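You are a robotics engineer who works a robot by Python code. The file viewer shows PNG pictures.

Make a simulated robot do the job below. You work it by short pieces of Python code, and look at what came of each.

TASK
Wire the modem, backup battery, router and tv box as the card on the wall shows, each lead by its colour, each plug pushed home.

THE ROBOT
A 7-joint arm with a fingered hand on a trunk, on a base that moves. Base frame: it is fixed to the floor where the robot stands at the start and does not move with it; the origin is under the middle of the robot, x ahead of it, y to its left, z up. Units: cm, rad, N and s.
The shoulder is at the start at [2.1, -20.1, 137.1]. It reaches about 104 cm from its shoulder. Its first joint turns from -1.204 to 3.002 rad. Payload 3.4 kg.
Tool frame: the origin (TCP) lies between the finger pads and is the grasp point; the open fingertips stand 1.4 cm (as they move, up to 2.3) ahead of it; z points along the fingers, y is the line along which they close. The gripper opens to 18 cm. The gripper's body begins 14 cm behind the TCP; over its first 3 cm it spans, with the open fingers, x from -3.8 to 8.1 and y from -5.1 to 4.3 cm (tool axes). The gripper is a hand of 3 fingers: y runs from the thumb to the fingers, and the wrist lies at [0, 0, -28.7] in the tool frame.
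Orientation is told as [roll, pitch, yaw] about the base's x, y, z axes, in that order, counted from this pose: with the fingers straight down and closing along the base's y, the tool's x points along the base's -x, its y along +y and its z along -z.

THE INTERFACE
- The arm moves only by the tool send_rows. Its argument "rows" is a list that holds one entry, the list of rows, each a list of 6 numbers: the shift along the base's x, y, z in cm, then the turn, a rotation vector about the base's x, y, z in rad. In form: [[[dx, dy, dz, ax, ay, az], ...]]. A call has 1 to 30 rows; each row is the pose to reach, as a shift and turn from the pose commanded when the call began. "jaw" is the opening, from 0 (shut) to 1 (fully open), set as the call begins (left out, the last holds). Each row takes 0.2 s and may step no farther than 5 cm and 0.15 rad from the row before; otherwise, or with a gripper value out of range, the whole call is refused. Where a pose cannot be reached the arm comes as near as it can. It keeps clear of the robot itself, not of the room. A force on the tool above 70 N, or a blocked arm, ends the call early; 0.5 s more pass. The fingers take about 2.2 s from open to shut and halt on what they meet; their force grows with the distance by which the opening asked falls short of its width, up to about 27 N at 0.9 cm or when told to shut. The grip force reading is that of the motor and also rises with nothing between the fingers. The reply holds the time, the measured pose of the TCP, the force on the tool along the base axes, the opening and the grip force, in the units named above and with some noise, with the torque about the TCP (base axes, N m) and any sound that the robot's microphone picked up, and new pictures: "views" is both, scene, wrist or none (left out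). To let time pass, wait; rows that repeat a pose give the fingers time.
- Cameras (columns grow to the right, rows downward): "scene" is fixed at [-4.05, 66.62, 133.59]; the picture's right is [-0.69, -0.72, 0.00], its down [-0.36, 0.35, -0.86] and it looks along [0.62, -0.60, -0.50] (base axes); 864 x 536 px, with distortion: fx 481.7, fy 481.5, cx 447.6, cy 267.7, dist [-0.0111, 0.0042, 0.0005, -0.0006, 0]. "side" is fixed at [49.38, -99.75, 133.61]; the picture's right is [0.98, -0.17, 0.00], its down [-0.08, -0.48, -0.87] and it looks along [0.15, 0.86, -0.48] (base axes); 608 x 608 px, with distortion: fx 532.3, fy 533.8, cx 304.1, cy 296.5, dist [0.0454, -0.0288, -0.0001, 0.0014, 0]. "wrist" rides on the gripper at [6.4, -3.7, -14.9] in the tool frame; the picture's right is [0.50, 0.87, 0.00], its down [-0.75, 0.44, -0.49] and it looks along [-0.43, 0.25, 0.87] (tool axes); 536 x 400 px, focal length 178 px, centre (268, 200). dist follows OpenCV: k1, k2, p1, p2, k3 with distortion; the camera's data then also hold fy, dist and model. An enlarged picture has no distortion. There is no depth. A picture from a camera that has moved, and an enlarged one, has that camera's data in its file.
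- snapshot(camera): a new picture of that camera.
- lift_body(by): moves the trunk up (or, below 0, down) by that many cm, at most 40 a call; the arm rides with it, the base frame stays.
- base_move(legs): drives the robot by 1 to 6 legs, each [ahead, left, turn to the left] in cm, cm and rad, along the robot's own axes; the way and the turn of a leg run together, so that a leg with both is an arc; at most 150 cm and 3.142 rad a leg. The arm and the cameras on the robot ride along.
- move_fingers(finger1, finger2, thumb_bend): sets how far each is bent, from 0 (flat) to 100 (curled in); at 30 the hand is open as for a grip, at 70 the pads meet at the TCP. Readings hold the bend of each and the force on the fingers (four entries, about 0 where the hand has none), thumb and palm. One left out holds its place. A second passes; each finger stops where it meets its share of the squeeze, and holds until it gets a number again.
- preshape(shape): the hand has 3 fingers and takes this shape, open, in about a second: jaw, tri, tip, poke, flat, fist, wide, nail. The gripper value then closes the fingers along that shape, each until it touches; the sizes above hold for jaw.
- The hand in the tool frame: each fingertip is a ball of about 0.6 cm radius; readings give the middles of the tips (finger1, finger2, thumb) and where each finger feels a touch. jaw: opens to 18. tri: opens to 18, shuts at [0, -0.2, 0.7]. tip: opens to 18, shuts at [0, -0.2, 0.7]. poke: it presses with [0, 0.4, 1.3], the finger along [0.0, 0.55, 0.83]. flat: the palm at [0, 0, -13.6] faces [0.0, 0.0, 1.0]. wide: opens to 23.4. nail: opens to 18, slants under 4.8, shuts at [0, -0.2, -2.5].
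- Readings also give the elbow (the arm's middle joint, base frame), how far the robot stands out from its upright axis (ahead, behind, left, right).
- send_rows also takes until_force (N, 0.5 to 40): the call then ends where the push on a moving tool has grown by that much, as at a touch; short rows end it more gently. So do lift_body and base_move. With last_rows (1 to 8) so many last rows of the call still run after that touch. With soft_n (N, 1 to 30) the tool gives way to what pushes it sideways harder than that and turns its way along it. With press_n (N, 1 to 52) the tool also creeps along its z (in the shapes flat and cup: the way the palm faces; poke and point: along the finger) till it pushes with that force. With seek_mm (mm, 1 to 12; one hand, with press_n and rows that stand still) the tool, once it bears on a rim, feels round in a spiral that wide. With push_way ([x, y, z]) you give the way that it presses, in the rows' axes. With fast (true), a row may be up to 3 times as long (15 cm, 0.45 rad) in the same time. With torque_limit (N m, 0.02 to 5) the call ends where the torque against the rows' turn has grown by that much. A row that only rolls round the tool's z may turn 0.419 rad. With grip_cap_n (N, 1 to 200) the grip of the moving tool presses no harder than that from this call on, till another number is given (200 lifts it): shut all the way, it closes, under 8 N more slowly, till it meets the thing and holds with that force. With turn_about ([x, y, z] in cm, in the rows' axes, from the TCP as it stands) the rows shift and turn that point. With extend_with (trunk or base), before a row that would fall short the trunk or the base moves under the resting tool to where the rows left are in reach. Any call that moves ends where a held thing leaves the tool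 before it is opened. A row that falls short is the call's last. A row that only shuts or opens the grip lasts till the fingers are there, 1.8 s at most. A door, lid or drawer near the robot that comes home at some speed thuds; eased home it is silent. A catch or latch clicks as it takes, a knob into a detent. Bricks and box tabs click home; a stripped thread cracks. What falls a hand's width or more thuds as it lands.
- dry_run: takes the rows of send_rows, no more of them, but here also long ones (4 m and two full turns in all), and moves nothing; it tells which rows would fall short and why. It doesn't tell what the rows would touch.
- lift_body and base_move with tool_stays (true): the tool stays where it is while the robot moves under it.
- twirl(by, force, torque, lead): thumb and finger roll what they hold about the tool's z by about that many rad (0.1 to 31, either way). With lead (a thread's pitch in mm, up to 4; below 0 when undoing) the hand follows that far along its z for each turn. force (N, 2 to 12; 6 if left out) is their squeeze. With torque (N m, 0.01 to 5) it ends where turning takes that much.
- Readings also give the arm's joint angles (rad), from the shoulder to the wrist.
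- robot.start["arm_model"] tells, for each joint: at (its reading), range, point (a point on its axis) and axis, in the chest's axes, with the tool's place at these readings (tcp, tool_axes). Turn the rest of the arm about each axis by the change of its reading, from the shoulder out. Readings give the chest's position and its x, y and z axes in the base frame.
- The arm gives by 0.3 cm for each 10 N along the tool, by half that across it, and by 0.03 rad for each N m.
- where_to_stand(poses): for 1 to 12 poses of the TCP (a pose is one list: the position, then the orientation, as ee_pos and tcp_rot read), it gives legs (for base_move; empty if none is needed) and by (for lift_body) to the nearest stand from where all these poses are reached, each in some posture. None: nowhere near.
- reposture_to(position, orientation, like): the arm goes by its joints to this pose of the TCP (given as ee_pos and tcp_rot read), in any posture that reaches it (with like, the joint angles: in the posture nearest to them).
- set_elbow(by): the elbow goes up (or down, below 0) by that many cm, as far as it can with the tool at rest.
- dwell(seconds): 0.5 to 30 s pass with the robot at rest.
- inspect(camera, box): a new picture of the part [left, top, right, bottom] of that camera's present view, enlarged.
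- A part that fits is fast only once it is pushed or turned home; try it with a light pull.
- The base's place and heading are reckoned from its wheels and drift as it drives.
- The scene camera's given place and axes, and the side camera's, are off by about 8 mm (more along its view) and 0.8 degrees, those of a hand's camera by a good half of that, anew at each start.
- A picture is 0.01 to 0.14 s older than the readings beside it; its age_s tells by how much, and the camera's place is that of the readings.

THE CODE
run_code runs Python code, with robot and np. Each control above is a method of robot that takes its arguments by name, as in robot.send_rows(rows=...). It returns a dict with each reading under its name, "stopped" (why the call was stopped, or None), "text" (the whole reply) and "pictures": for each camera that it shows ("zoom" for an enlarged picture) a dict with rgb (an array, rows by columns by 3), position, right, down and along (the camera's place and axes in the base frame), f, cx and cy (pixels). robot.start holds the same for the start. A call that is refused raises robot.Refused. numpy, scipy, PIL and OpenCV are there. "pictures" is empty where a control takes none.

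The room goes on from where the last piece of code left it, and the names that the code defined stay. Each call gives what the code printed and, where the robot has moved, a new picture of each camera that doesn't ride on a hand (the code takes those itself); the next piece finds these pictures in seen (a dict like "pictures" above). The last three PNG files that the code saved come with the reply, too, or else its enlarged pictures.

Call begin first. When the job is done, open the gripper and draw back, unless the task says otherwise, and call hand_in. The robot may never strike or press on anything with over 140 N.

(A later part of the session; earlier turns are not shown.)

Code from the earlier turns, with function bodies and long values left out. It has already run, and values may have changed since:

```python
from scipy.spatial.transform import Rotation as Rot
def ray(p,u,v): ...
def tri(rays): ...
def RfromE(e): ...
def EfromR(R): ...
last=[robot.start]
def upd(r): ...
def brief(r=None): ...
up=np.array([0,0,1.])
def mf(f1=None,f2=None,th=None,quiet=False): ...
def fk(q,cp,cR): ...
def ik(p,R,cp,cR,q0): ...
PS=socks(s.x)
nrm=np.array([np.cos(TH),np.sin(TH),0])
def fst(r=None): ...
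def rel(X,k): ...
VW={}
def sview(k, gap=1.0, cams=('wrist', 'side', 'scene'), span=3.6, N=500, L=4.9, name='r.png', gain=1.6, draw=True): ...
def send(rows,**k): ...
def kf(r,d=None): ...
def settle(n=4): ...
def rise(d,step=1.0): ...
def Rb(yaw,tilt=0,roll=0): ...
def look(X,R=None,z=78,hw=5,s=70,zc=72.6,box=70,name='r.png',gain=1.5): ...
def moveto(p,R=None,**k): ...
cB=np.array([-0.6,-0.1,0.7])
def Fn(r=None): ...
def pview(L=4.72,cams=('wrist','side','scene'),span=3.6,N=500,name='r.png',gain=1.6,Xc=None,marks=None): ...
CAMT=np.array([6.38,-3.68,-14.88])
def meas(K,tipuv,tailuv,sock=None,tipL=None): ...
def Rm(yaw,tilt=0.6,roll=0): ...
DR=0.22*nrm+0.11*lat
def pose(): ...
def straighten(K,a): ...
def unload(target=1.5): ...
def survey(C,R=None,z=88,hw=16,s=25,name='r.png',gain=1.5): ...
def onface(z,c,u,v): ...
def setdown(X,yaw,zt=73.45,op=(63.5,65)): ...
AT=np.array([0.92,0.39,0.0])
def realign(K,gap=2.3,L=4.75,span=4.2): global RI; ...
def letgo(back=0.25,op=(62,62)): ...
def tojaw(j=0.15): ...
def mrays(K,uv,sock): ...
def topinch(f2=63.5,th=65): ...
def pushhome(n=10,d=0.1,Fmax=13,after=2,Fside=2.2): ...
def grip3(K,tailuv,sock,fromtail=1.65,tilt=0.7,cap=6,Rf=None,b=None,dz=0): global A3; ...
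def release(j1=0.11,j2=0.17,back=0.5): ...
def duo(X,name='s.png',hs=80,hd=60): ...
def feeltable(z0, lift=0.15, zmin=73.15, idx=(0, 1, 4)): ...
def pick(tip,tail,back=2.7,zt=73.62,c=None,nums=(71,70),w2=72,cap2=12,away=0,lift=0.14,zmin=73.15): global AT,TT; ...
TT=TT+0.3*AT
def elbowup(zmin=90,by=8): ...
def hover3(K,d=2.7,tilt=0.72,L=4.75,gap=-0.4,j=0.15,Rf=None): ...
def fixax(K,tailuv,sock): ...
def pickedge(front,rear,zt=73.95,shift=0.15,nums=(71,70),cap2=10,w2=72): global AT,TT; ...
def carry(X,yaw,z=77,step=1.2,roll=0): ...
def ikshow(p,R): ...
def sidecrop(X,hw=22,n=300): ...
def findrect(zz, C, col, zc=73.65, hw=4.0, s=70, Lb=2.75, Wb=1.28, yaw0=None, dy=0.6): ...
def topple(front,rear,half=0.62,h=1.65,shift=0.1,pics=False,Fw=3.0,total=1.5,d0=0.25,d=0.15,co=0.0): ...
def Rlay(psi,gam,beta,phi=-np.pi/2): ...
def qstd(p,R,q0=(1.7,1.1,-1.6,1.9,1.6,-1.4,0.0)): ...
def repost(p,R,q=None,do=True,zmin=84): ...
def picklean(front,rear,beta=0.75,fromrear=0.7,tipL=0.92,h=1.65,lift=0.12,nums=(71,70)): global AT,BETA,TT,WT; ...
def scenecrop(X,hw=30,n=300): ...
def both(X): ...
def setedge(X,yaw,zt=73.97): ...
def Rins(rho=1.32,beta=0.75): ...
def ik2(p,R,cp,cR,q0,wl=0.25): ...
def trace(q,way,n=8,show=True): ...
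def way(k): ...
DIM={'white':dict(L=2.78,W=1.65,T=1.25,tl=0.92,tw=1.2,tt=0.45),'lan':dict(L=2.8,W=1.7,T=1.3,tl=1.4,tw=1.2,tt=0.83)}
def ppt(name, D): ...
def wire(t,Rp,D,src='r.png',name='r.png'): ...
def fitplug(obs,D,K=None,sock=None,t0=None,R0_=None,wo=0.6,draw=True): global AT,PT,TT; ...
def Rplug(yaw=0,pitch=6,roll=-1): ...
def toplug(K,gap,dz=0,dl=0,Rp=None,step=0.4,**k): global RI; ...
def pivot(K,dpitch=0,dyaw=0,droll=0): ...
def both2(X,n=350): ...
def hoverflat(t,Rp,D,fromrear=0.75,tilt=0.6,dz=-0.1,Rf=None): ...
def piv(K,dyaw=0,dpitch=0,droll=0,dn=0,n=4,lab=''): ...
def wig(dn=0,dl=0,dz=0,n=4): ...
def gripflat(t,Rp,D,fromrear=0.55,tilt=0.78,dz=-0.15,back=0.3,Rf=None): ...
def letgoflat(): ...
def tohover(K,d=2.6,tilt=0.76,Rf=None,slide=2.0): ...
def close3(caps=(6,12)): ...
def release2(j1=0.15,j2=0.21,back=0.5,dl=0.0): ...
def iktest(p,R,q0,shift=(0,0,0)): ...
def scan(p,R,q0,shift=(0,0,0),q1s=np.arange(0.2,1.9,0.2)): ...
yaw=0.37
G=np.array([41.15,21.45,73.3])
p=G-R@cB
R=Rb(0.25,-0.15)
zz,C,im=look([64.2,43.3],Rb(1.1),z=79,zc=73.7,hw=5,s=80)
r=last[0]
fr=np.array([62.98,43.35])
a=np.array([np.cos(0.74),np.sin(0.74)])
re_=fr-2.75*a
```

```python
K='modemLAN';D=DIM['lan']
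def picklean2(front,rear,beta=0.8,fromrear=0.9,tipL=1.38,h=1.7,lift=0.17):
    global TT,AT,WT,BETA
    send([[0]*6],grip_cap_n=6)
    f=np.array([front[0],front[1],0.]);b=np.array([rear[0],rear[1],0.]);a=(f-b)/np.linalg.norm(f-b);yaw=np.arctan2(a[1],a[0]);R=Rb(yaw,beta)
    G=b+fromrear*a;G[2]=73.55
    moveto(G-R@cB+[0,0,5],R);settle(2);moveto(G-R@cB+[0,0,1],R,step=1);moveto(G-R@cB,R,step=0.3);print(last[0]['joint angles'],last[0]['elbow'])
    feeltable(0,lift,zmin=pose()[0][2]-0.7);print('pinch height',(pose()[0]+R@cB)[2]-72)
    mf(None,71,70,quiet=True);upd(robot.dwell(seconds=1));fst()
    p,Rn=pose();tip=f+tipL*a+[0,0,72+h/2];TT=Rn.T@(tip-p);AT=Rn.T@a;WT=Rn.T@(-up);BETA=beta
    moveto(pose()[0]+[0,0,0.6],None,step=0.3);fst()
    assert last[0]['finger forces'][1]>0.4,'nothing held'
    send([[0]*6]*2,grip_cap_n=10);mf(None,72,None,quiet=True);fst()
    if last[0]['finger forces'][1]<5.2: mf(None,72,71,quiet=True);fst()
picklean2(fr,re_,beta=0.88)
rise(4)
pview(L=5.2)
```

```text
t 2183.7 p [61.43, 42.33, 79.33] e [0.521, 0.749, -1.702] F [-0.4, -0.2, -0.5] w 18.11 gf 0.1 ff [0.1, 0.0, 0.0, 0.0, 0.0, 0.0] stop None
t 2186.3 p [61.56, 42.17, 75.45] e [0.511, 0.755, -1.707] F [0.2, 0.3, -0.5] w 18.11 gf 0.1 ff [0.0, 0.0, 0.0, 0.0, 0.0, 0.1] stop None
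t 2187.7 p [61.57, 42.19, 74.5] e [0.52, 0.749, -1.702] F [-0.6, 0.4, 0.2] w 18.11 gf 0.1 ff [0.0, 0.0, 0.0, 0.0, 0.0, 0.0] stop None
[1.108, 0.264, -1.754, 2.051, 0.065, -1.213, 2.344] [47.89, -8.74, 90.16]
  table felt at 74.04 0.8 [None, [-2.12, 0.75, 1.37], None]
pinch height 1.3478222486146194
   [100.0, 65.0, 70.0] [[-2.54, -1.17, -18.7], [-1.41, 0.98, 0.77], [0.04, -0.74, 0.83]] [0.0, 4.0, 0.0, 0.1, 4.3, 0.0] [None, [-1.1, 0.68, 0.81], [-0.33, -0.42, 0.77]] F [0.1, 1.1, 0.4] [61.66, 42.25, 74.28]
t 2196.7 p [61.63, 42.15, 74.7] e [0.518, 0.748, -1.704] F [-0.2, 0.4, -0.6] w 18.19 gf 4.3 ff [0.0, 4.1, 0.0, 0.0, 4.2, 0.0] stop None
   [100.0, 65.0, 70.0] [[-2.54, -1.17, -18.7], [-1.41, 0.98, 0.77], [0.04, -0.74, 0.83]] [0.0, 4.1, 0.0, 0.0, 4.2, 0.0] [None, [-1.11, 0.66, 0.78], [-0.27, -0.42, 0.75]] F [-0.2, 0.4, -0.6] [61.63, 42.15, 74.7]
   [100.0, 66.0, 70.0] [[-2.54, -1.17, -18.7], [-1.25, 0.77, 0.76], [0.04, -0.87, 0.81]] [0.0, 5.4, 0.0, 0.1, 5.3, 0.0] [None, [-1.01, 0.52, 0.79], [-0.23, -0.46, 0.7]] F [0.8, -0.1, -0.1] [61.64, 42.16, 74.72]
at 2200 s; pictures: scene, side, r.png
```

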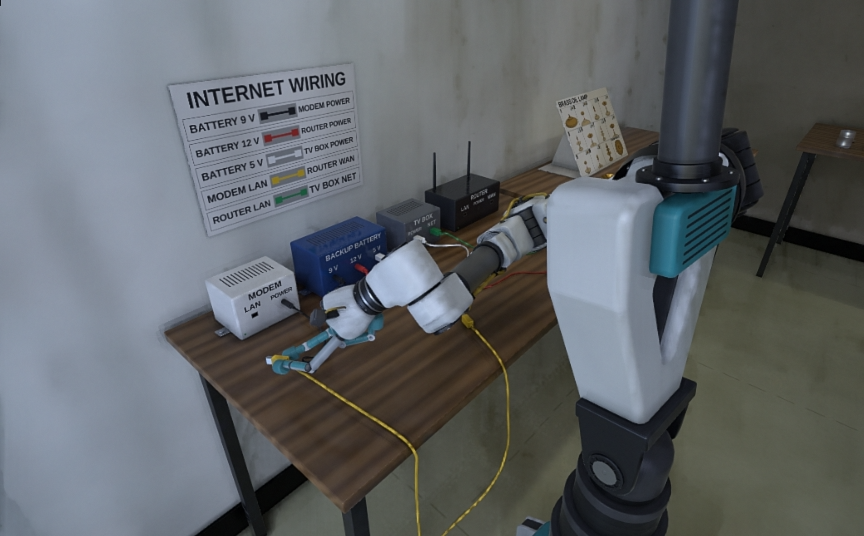

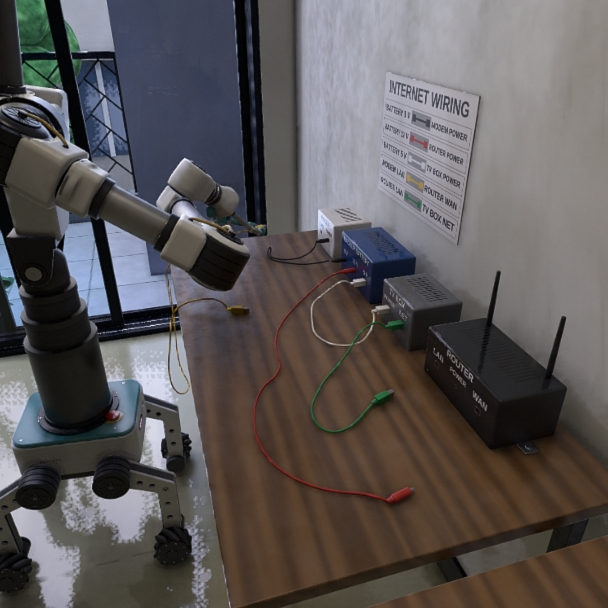

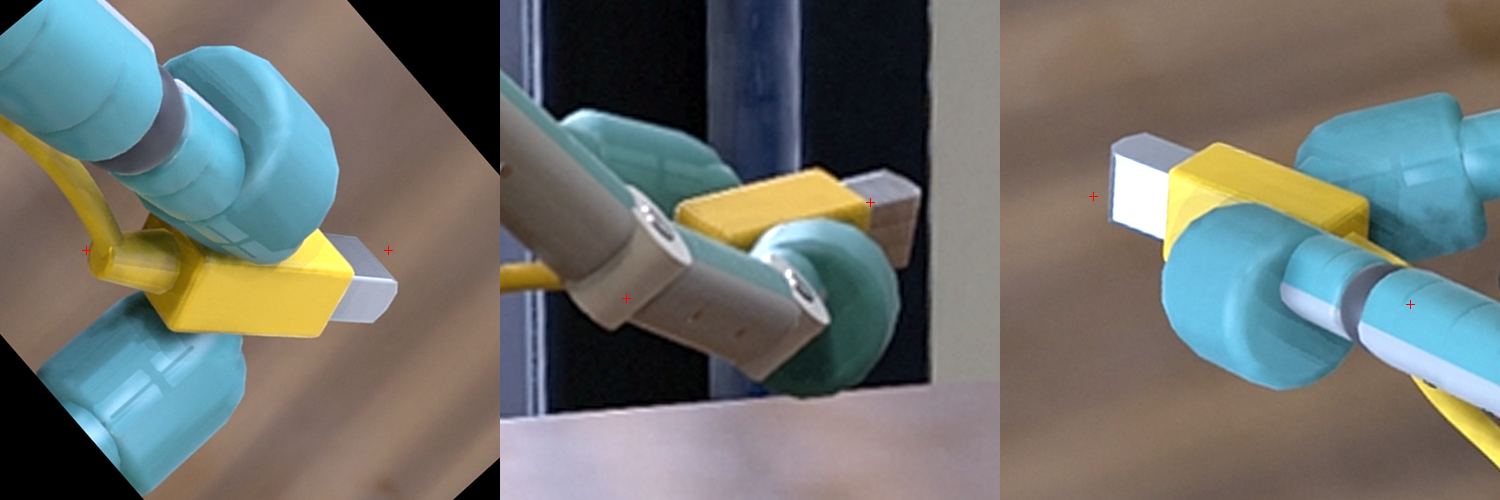

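```python
moveto(np.array([68,40,86.]),Rb(1.0,0.88),step=1.0,astep=0.08);print(last[0]['joint angles'],last[0]['elbow'])
r=upd(robot.set_elbow(by=14));kf(r,np.zeros(3));print(r['joint angles'],r['elbow']);fst()
r=last[0];cp=np.array(r['chest position']);cR=np.array(r['chest axes']).T;q0=np.array(r['joint angles'])
Pr=PS[K]-8*nrm+8*up;Rr_=Rins(1.22,0.88)
q1,e=ik(Pr+DR,Rr_,cp,cR,np.array([1.65,0.35,-2.0,2.0,2.75,0.92,1.25]));print(q1,e)
for s in np.linspace(0,1,11):
    P,Rq,pts=fk(q0+(q1-q0)*s,cp,cR);print(round(s,1),P.round(1),'tip',(P+Rq@TT).round(1),'a',Rq@AT,'cam',(P+Rq@CAMT).round(0),'wrist',pts[5].round(0))
```

```text
t 2202.9 p [68.23, 40.04, 85.94] e [0.523, 0.745, -1.443] F [-0.3, 0.1, 0.0] w 18.17 gf 6.2 ff [0.0, 5.7, 0.0, 0.1, 5.7, 0.0] stop None
[1.424, 0.422, -1.621, 2.107, 0.59, -0.932, 1.997] [51.79, -14.54, 101.88]
[1.85, 0.368, -2.089, 2.077, 0.419, -0.628, 2.503] [53.66, -12.88, 115.73]
   [100.0, 65.0, 70.0] [[-2.54, -1.17, -18.7], [-1.44, 0.86, 0.85], [0.03, -0.64, 0.74]] [0.0, 5.8, 0.0, 0.1, 5.7, 0.0] [None, [-1.14, 0.56, 0.88], [-0.33, -0.38, 0.74]] F [-0.5, -0.4, 0.3] [68.28, 40.01, 85.89]
[ 1.9   0.18 -2.26  2.06  2.83  1.07  1.46] 0.9840458566178077
0.0 [68.2 40.7 85.9] tip [70.1 43.4 84.5] a [ 0.54  0.84 -0.  ] cam [58. 37. 98.] wrist [ 56.  22. 104.]
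0.1 [63.1 42.  82.8] tip [64.5 44.9 81.1] a [ 0.45  0.89 -0.1 ] cam [56. 37. 97.] wrist [ 57.  22. 103.]
0.2 [58.5 43.4 81.8] tip [59.3 46.5 80. ] a [ 0.37  0.92 -0.13] cam [55. 37. 97.] wrist [ 58.  22. 101.]
0.3 [54.9 45.  82.4] tip [55.4 48.3 80.9] a [ 0.33  0.94 -0.1 ] cam [54. 37. 97.] wrist [ 58.  22. 100.]
0.4 [53.2 46.6 84.2] tip [53.5 50.1 82.9] a [ 0.34  0.94 -0.05] cam [55. 37. 98.] wrist [58. 22. 98.]
0.5 [53.4 48.  86.2] tip [53.8 51.6 85.4] a [0.41 0.91 0.02] cam [56. 37. 98.] wrist [58. 21. 96.]
0.6 [55.6 48.7 87.9] tip [56.4 52.3 87.4] a [0.53 0.84 0.07] cam [58. 36. 98.] wrist [57. 21. 94.]
0.7 [59.2 48.4 88.8] tip [60.6 51.8 88.4] a [0.68 0.73 0.09] cam [60. 35. 98.] wrist [56. 20. 93.]
0.8 [63.8 46.7 88.4] tip [65.8 49.7 88.1] a [0.82 0.57 0.08] cam [62. 33. 97.] wrist [55. 19. 92.]
0.9 [68.3 43.3 86.8] tip [71.  45.7 86.4] a [0.93 0.36 0.05] cam [63. 30. 96.] wrist [54. 19. 91.]
1.0 [72.1 38.2 84.4] tip [75.3 39.8 83.8] a [0.99 0.13 0.02] cam [64. 27. 94.] wrist [52. 18. 90.]
at 2205 s; pictures: scene, side
```

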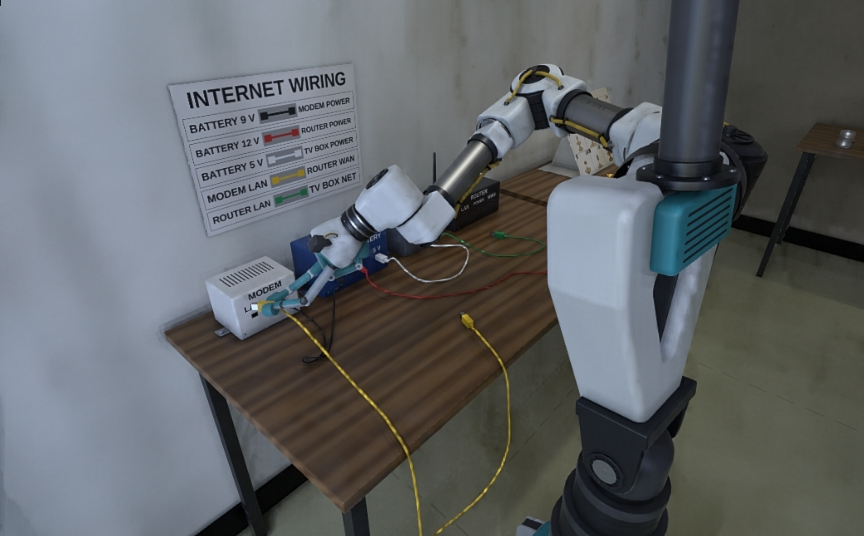

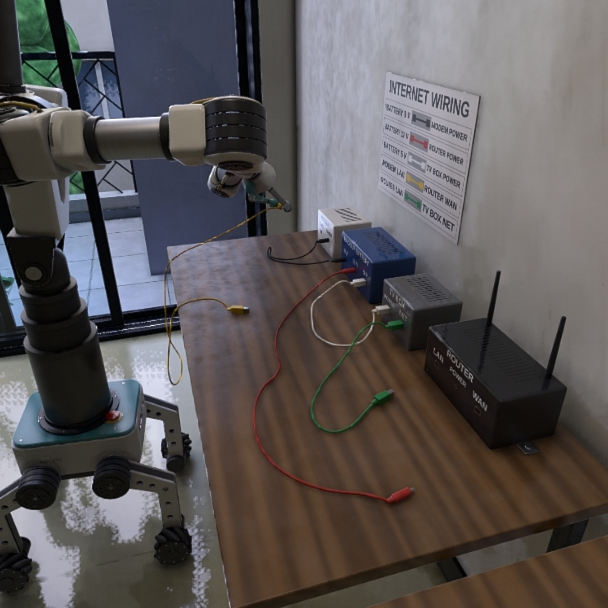

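```python
Pr=PS[K]-7*nrm+6*up;Rr_=Rins(1.38,0.88)
scan(Pr,Rr_,[1.65,0.35,-2.0,2.0,2.75,0.92,1.25],q1s=[1.8,1.7,1.6,1.5])
q1,e=ik(Pr+DR,Rr_,cp,cR,np.array([1.68,0.33,-2.05,1.97,2.72,0.95,1.35]));print(q1,e)
P=np.array([fk(q0+(q1-q0)*s,cp,cR)[0] for s in np.linspace(0,1,21)]);print(P.min(0),P.max(0))
if e<0.1 and P[:,2].min()>80:
    r=upd(robot.reposture_to(position=list(map(float,Pr+DR)),orientation=list(map(float,EfromR(Rr_))),like=list(map(float,q1))));kf(r);brief();print(r['joint angles'],r['elbow']);fst()
    pview(L=5.2)
```

```text
[ 1.8   0.18 -2.27  2.    2.68  1.11  1.61] elbow [ 56.  -6. 114.] wrist [53. 18. 86.]
   [ 1.7   0.28 -2.15  2.    2.67  1.02  1.46] elbow [ 55.  -9. 110.] wrist [53. 18. 86.]
   [ 1.6   0.36 -2.02  2.    2.68  0.95  1.33] elbow [ 54. -12. 107.] wrist [53. 18. 86.]
   [ 1.5   0.41 -1.9   2.    2.69  0.88  1.21] elbow [ 53. -14. 104.] wrist [53. 18. 86.]
[ 1.63  0.34 -2.06  2.    2.67  0.97  1.37] 2.1476657227927294e-06
[55.07 38.51 81.88] [73.01 48.31 89.05]
Traceback (most recent call last):
  File "code255", line 6, in <module>
    r=upd(robot.reposture_to(position=list(map(float,Pr+DR)),orientation=list(map(float,EfromR(Rr_))),like=list(map(float,q1))));kf(r);brief();print(r['joint angles'],r['elbow']);fst()
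          ~~~~~~~~~~~~~~~~~~^^^^^^^^^^^^^^^^^^^^^^^^^^^^^^^^^^^^^^^^^^^^^^^^^^^^^^^^^^^^^^^^^^^^^^^^^^^^^^^^^^^^^^^^^^^^^^^^^^^
Refused: it found no way there; nothing moved
at 2205 s; pictures: scene, side
```

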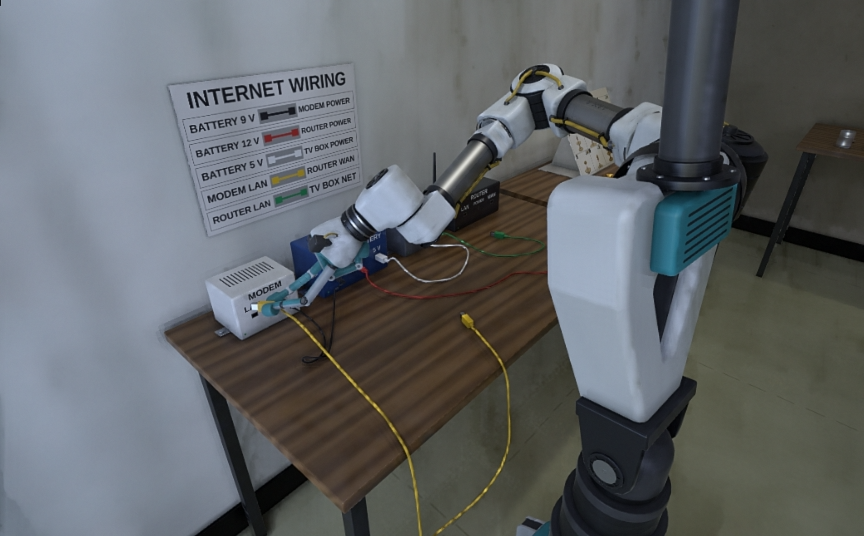

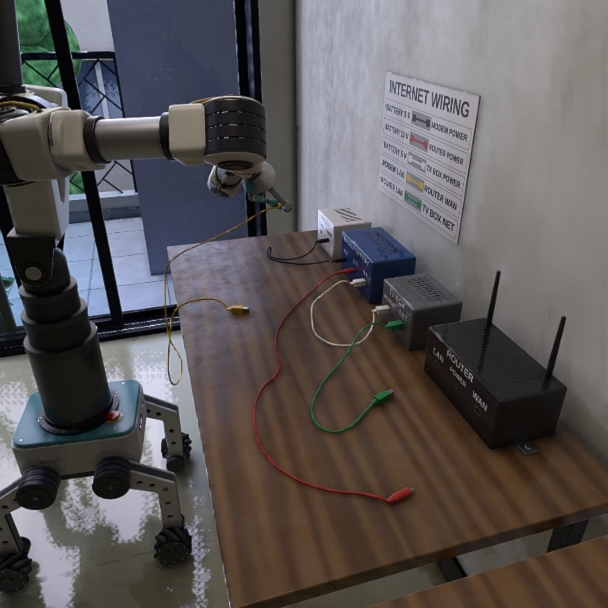

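```python
def hop(q):
    r=last[0];cp=np.array(r['chest position']);cR=np.array(r['chest axes']).T
    P,Rq,_=fk(q,cp,cR)
    try:
        r=upd(robot.reposture_to(position=list(map(float,P)),orientation=list(map(float,EfromR(Rq))),like=list(map(float,q))));kf(r);brief();print(r['joint angles'],r['elbow']);fst();return True
    except robot.Refused as ex: print('refused',ex,P);return False
ok=hop(q0+(q1-q0)*0.62)
```

```text
t 2208.4 p [58.24, 48.34, 88.43] e [-1.379, 0.894, -2.997] F [0.1, -0.2, -0.3] w 18.16 gf 5.6 ff [0.1, 5.8, 0.0, 0.0, 5.7, 0.0] stop None
[1.672, 0.354, -2.007, 2.025, 1.874, 0.304, 1.721] [53.85, -12.19, 109.38]
   [100.0, 65.0, 70.0] [[-2.54, -1.17, -18.7], [-1.44, 0.86, 0.85], [0.03, -0.64, 0.74]] [0.1, 5.8, 0.0, 0.0, 5.7, 0.0] [None, [-1.16, 0.6, 0.88], [-0.29, -0.47, 0.85]] F [0.1, -0.2, -0.3] [58.24, 48.34, 88.43]
at 2209 s; pictures: scene, side
```

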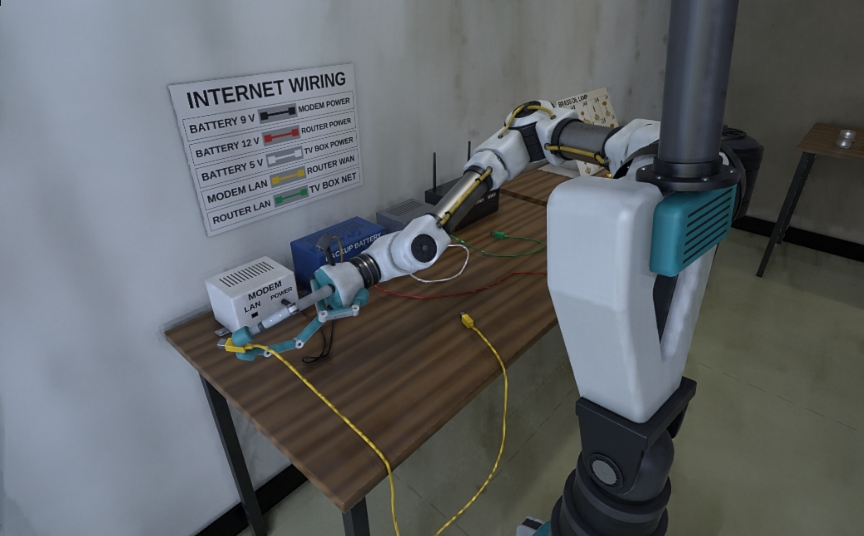

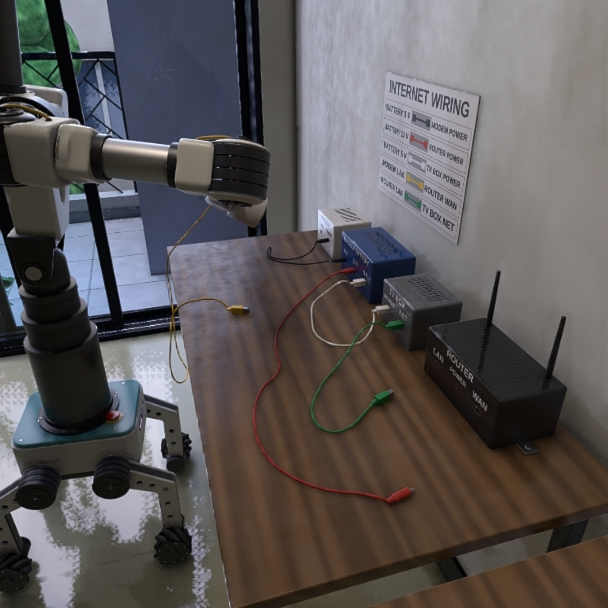

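```python
moveto(np.array([66,44,86.]),Rot.from_rotvec(0.5*Rot.from_matrix(Rr_@pose()[1].T).as_rotvec()).as_matrix()@pose()[1],step=1.2,astep=0.06);print(last[0]['joint angles'],last[0]['elbow'])
moveto(Pr,Rr_,step=1.0,astep=0.06);print(last[0]['joint angles'],last[0]['elbow']);fst()
pview(L=5.2)
```

```text
t 2213.4 p [66.24, 44.0, 86.02] e [-1.438, 0.761, 2.84] F [-0.1, 0.1, -0.4] w 18.16 gf 5.5 ff [0.0, 5.9, 0.0, 0.1, 5.7, 0.1] stop None
[1.724, 0.332, -2.1, 2.037, 2.405, 0.668, 1.457] [54.42, -11.47, 110.83]
t 2216.9 p [73.14, 38.47, 82.68] e [-1.416, 0.634, 2.459] F [-0.4, 0.4, -0.5] w 18.16 gf 5.5 ff [0.0, 6.0, 0.0, 0.0, 5.6, 0.0] stop None
[1.66, 0.309, -2.077, 1.997, 2.693, 0.977, 1.386] [54.19, -10.92, 108.65]
   [100.0, 65.0, 70.0] [[-2.54, -1.17, -18.7], [-1.44, 0.86, 0.85], [0.03, -0.64, 0.74]] [0.0, 6.0, 0.0, 0.0, 5.6, 0.0] [None, [-1.17, 0.55, 0.84], [-0.24, -0.37, 0.88]] F [-0.4, 0.4, -0.5] [73.14, 38.47, 82.68]
at 2217 s; pictures: scene, side, r.png
```

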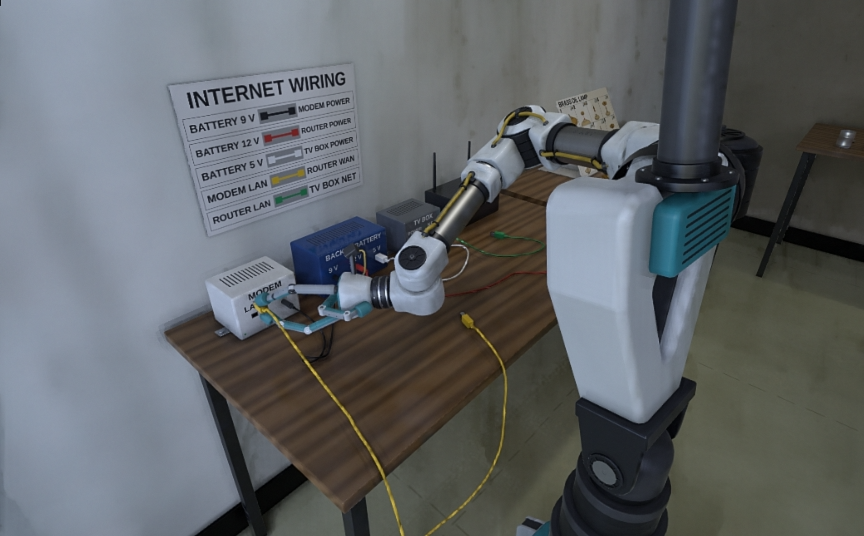

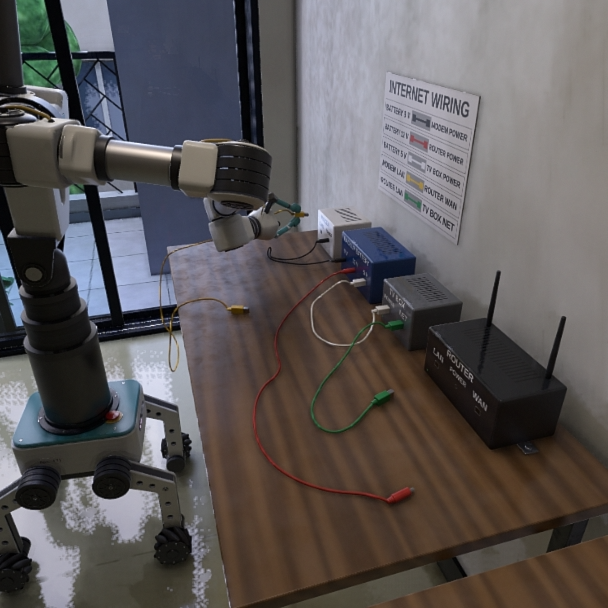

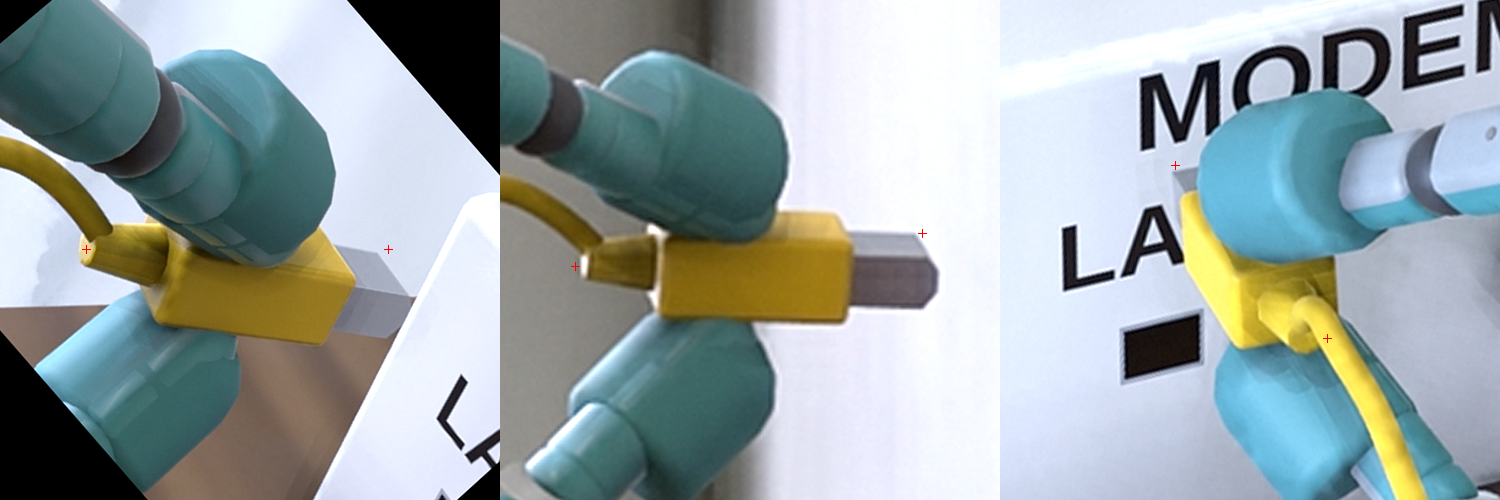

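```python
obs={'wrist':dict(frt=(356,283),frb=(324,345),rrb=(158,323),rrt=(189,261),flt=(320,228)),
'side':dict(frt=(851,237),frb=(848,322),rrb=(661,318),rrt=(663,238),flt=(836,211)),
'scene':dict(flt=(1181,194),flb=(1186,266),rlb=(1238,349),rlt=(1236,276),rrt=(1334,257))}
t,Rp=fitplug(obs,D,K)
RIt=Rplug(0,6,-1)@PT.T;ikshow(PS[K]-0.5*nrm-RIt@TT,RIt)
```

```text
tip [-3.51  0.74  5.19] yaw,pitch(down+),roll(left up+) [-8.54  3.96 -2.56] rms 2.5 offs [-3.  4.  1. -4.  1. -1.]
in hand TT [1.   1.28 3.21] a [0.6  0.43 0.67] n [ 0.61 -0.79 -0.05]
[ 1.56  0.38 -2.1   1.82  2.34  0.7   1.66] 0.0 elbow [ 53.48 -12.75 105.03] wrist [59.78 14.45 81.22]
at 2217 s; pictures: w.png
```

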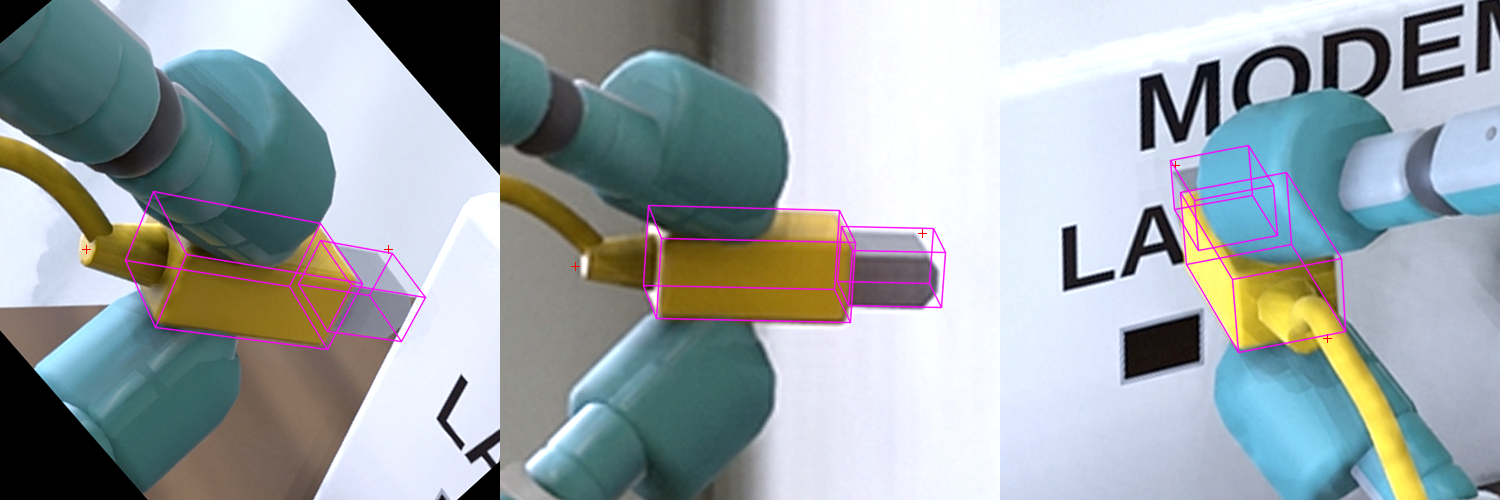

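```python
sview(K,gap=3,L=10,span=11,draw=False,N=600,cams=('side','scene'),gain=1.3)
```

```text
side socket seen at [-0.   -0.03 -0.01] 0.9 True
scene socket seen at [-0.    0.01  0.01] 0.99 True
at 2218 s; pictures: scene, side, r.png
```

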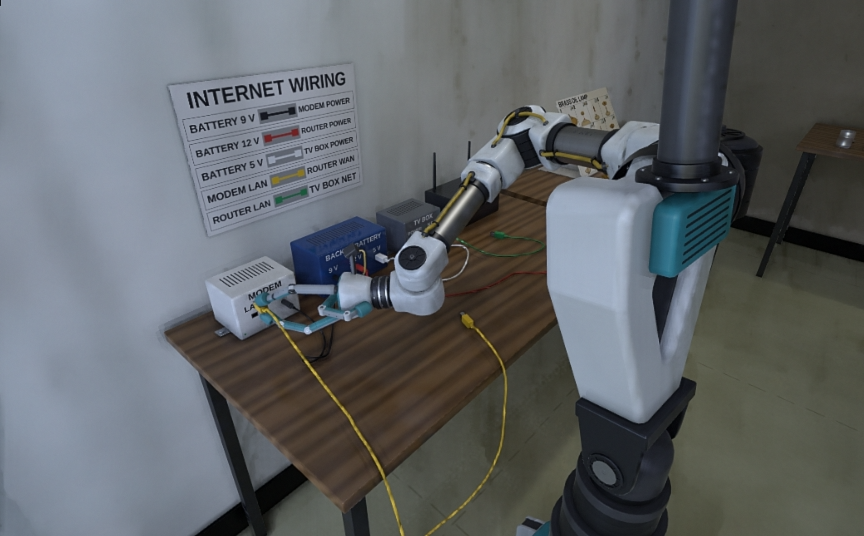

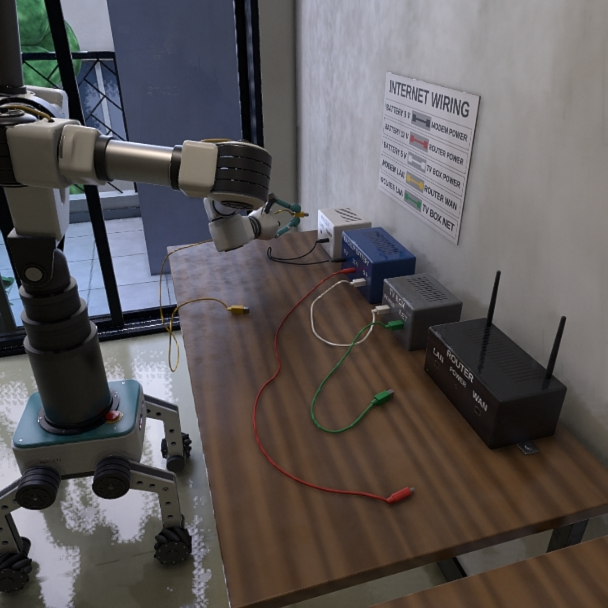

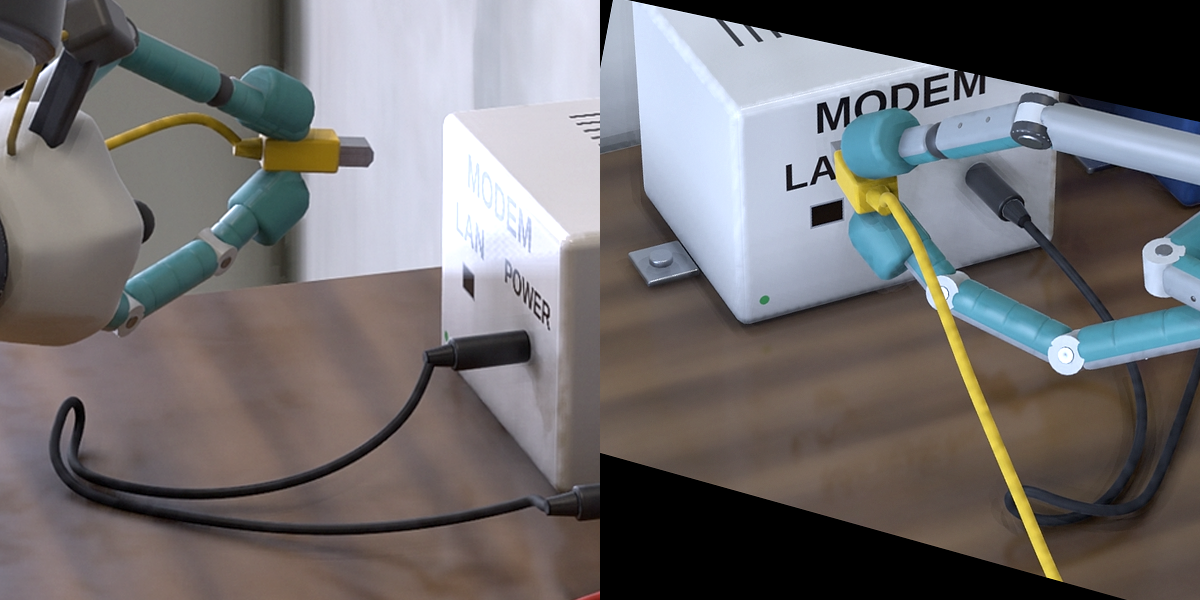

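```python
def rr(c,u,v): V,x0=VW[c];return ray(V,u-x0,v)
p,R=pose()
J=[]
for s_,c_ in [((227,262),(945,294)),((131,322),(1066,355))]:
    X,e=tri([rr('side',*s_),rr('scene',*c_)]);J.append(R.T@(X-p));print(X,e,'tool',J[-1])
poly=np.array([(430,365),(420,395),(385,438),(330,468),(260,488),(190,494),(120,485)],float)
pp=np.vstack([poly[i]+(poly[i+1]-poly[i])*s for i in range(6) for s in np.linspace(0,1,15)])
BC=[]
for uv in [(1028,226),(1050,250),(1075,280),(1110,322),(1135,380),(1141,425),(1120,480)]:
    best=min((tri([rr('side',*w),rr('scene',*uv)]) for w in pp),key=lambda x:x[1][0]);BC.append(best[0]);print(best)
BC=np.array(BC);BCd=np.vstack([BC[i]+(BC[i+1]-BC[i])*s for i in range(len(BC)-1) for s in np.linspace(0,1,10)])
F2=[np.array([-1.44,0.86,0.85]),J[0],J[1],np.array([-2.3,2.0,-14.0])]
def clear(Rp_,depth):
    RI_=Rp_@PT.T;P=PS[K]+depth*nrm-RI_@TT;W_=[P+RI_@x for x in F2]
    L=np.vstack([W_[i]+(W_[i+1]-W_[i])*s for i in range(3) for s in np.linspace(0,1,20)])
    d=np.linalg.norm(L[:,None]-BCd[None],axis=2);i,j=np.unravel_index(d.argmin(),d.shape)
    return 'joints',W_[1].round(1),W_[2].round(1),'min dist',round(d.min(),2),L[i].round(1),BCd[j].round(1)
for a in [(0,6,-1),(0,9,-3),(-3,9,-3),(0,4,0)]:
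    for dp in (-1,0.8): print(a,dp,*clear(Rplug(*a),dp))
Rw=RfromE([-1.357,0.648,2.537]);print('white case',[(np.array([0,0,77.4])+Rw@x)[2].round(2) for x in F2])
Rw=RfromE([-1.304,0.648,2.631]);print('green case',[(np.array([0,0,77.53])+Rw@x)[2].round(2) for x in F2])
```

```text
[70.5  37.71 78.57] [0.02, 0.02] tool [-3.59  2.73 -1.6 ]
[66.59 34.61 77.77] [0.02, 0.02] tool [-4.93  3.48 -6.41]
(array([76.83, 31.98, 76.31]), [0.01, 0.01])
(array([76.22, 31.28, 75.43]), [0.02, 0.02])
(array([75.19, 30.64, 74.58]), [0.01, 0.01])
(array([73.2 , 29.99, 73.78]), [0.02, 0.02])
(array([70.44, 30.11, 73.  ]), [0.03, 0.03])
(array([68.24, 30.8 , 72.64]), [0.03, 0.03])
(array([65.82, 32.64, 72.34]), [0.02, 0.02])
(0, 6, -1) -1 joints [73.3 36.5 73.5] [69.8 32.9 72.8] min dist 1.14 [69.  31.1 73.7] [69.  30.6 72.8]
(0, 6, -1) 0.8 joints [75.1 36.7 73.5] [71.6 33.1 72.8] min dist 1.2 [70.5 30.6 74.1] [70.7 30.1 73.1]
(0, 9, -3) -1 joints [73.1 36.4 73.9] [69.7 32.7 73.5] min dist 1.74 [69.1 31.3 74.3] [69.  30.6 72.8]
(0, 9, -3) 0.8 joints [74.9 36.6 73.9] [71.5 32.9 73.5] min dist 1.79 [70.7 31.2 74.5] [71.1 30.1 73.2]
(-3, 9, -3) -1 joints [73.  36.7 73.9] [69.4 33.2 73.5] min dist 2.0 [68.7 31.9 74.3] [68.5 30.7 72.7]
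(-3, 9, -3) 0.8 joints [74.8 36.9 73.9] [71.2 33.4 73.5] min dist 2.16 [70.2 31.4 74.7] [70.2 30.2 73. ]
(0, 4, 0) -1 joints [73.4 36.6 73.3] [70.  33.  72.4] min dist 0.74 [68.9 30.9 73.4] [69.  30.6 72.8]
(0, 4, 0) 0.8 joints [75.2 36.8 73.3] [71.8 33.2 72.4] min dist 0.84 [70.4 30.4 73.8] [70.7 30.1 73.1]
white case [np.float64(75.72), np.float64(73.38), np.float64(72.8), np.float64(76.82)]
green case [np.float64(75.82), np.float64(73.6), np.float64(73.23), np.float64(77.55)]
at 2218 s; pictures: none, as the robot has not moved
```

```python
Rp_=Rplug(-1.5,7.5,-2)
toplug(K,2.0,dz=2.5,Rp=Rp_,step=0.6);print(last[0]['joint angles'],last[0]['elbow'])
toplug(K,0.9,dz=0.4,Rp=Rp_,step=0.3,hold=2);fst();print(last[0]['joint angles'],last[0]['elbow'])
duo(pose()[0]-8*pose()[1][:,2],hs=80,hd=60)
sview(K,gap=0.9,draw=False,L=4.0)
```

```text
t 2219.7 p [74.87, 37.57, 80.21] e [-1.39, 0.58, 2.597] F [0.1, 0.8, 0.2] w 18.16 gf 5.2 ff [0.1, 5.9, 0.0, 0.0, 5.5, 0.0] stop None
[1.632, 0.379, -2.084, 1.911, 2.531, 0.733, 1.531] [53.48, -13.36, 107.55]
t 2221.9 p [76.13, 37.86, 78.19] e [-1.378, 0.577, 2.602] F [-0.8, -0.3, -1.0] w 18.16 gf 5.5 ff [0.1, 5.8, 0.0, 0.0, 5.5, 0.0] stop None
   [100.0, 65.0, 70.0] [[-2.54, -1.17, -18.7], [-1.44, 0.86, 0.85], [0.03, -0.64, 0.74]] [0.1, 5.8, 0.0, 0.0, 5.5, 0.0] [None, [-1.23, 0.56, 0.75], [-0.3, -0.3, 0.76]] F [-0.8, -0.3, -1.0] [76.13, 37.86, 78.19]
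[1.597, 0.358, -2.091, 1.841, 2.484, 0.707, 1.573] [53.46, -12.53, 106.38]
wrist socket seen at [ 0.   -0.06 -0.18] 0.96 True
side socket seen at [-0.   -0.05 -0.01] 0.85 True
scene socket seen at [-0.    0.1   0.04] 0.61 False
at 2224 s; pictures: scene, side, s.png, r.png
```

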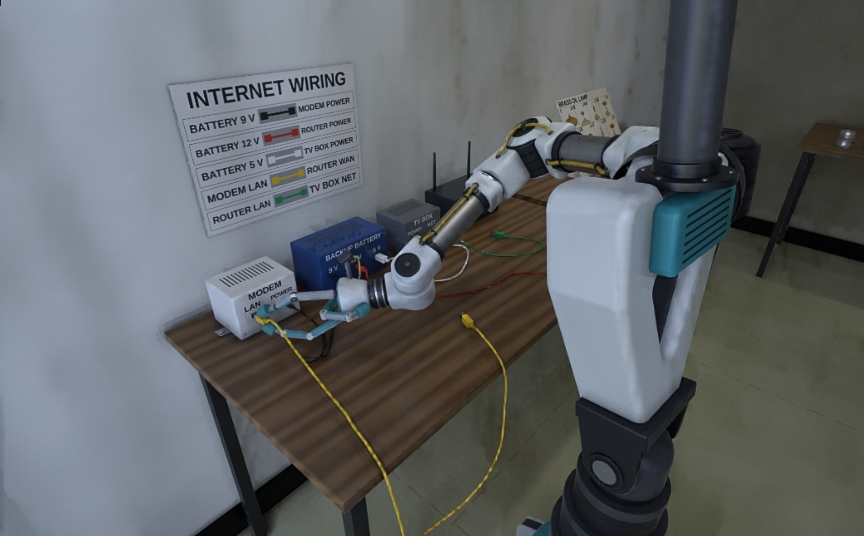

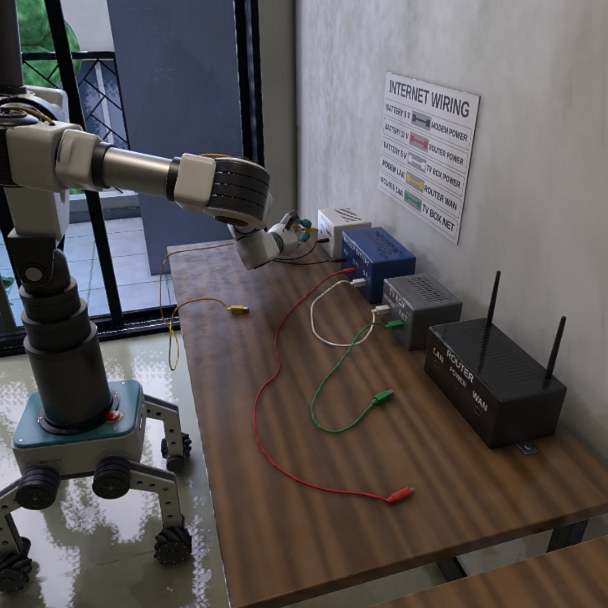

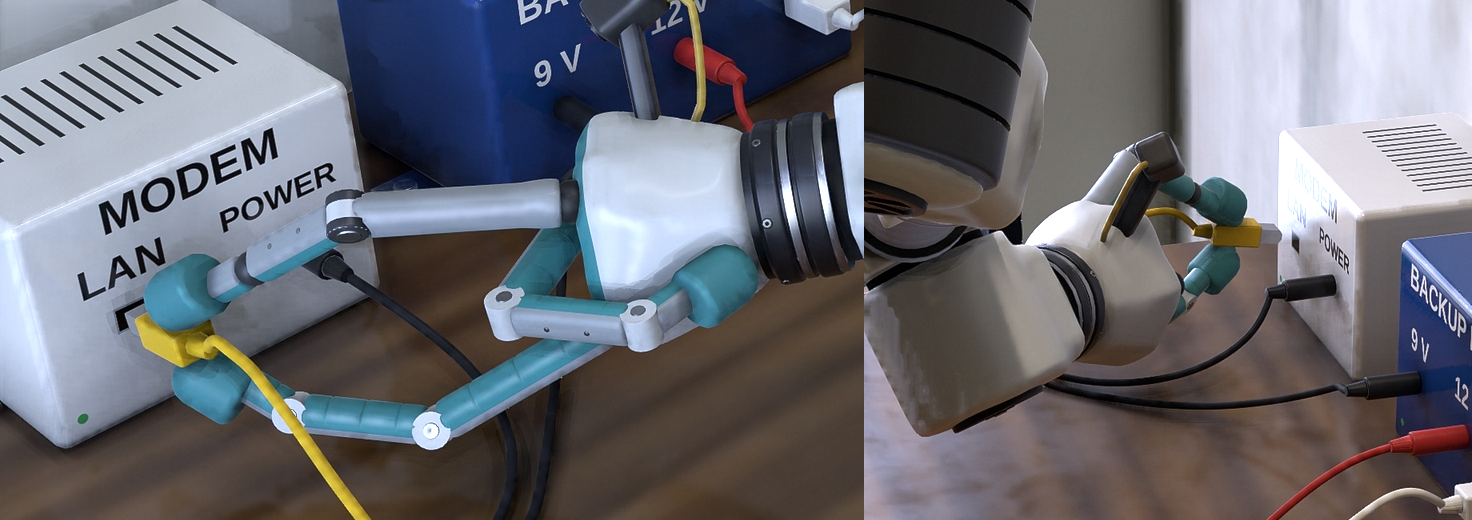

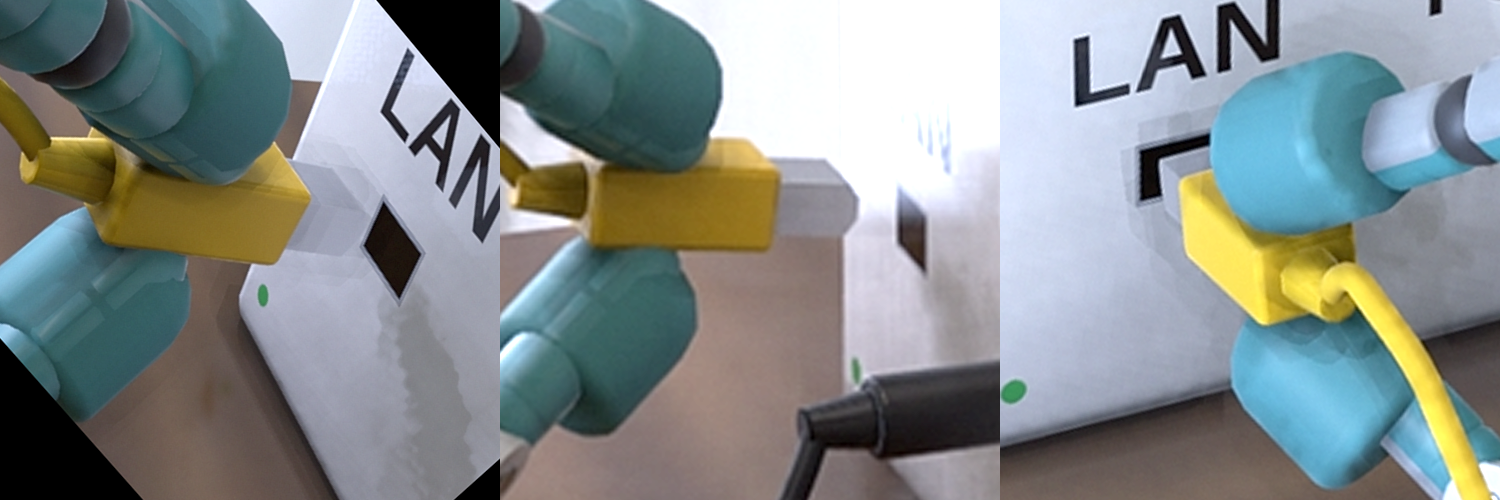

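```python
obs={'wrist':dict(frt=(311,203),frb=(276,265),rrb=(104,244),rrt=(137,182),flt=(273,143)),
'side':dict(frt=(778,168),frb=(773,251),rrb=(594,247),rrt=(599,167),flt=(747,139)),
'scene':dict(flt=(1180,177),flb=(1184,251),rlb=(1264,325),rlt=(1261,252),rrt=(1355,227))}
sock={'wrist':(392.5,249),'side':(912,229),'scene':(1177,169)}
t,Rp=fitplug(obs,D,K,sock=sock)
print(clear(Rplug(-1,7,-1.5),0.5))
toplug(K,0.3,dz=0.06,Rp=Rplug(-1,7,-1.5),step=0.2,hold=2);fst();p,R=pose();print(rel(p+R@TT,K),Fn())
sview(K,gap=0.3,draw=False,L=4.0)
```

```text
tip [-0.91  0.1   0.62] yaw,pitch(down+),roll(left up+) [-0.4   7.48 -0.59] rms 3.2 offs [-0.  0.  0. -0. -0. -0.]
in hand TT [1.04 1.1  3.16] a [0.59 0.42 0.69] n [ 0.62 -0.78 -0.06]
('joints', array([74.7, 36.7, 73.5]), array([71.1, 33.2, 73. ]), 'min dist', np.float64(1.59), array([70.1, 31.2, 74.2]), array([70. , 30.3, 72.9]))
t 2228.0 p [76.59, 37.67, 77.4] e [-1.366, 0.59, 2.6] F [-0.9, -0.1, -0.6] w 18.16 gf 5.4 ff [0.0, 5.9, 0.0, 0.1, 5.6, 0.0] stop None
   [100.0, 65.0, 70.0] [[-2.54, -1.17, -18.7], [-1.44, 0.86, 0.85], [0.03, -0.64, 0.74]] [0.0, 5.9, 0.0, 0.1, 5.6, 0.0] [None, [-1.19, 0.54, 0.82], [-0.32, -0.25, 0.82]] F [-0.9, -0.1, -0.6] [76.59, 37.67, 77.4]
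[-0.32 -0.01  0.01] [-0.38  0.43 -0.31]
wrist socket seen at [-0.   -0.13 -0.14] 0.81 True
side socket seen at [ 0.   -0.07 -0.06] 0.73 True
scene socket seen at [0.   0.12 0.08] 0.67 False
at 2229 s; pictures: scene, side, w.png, r.png
```

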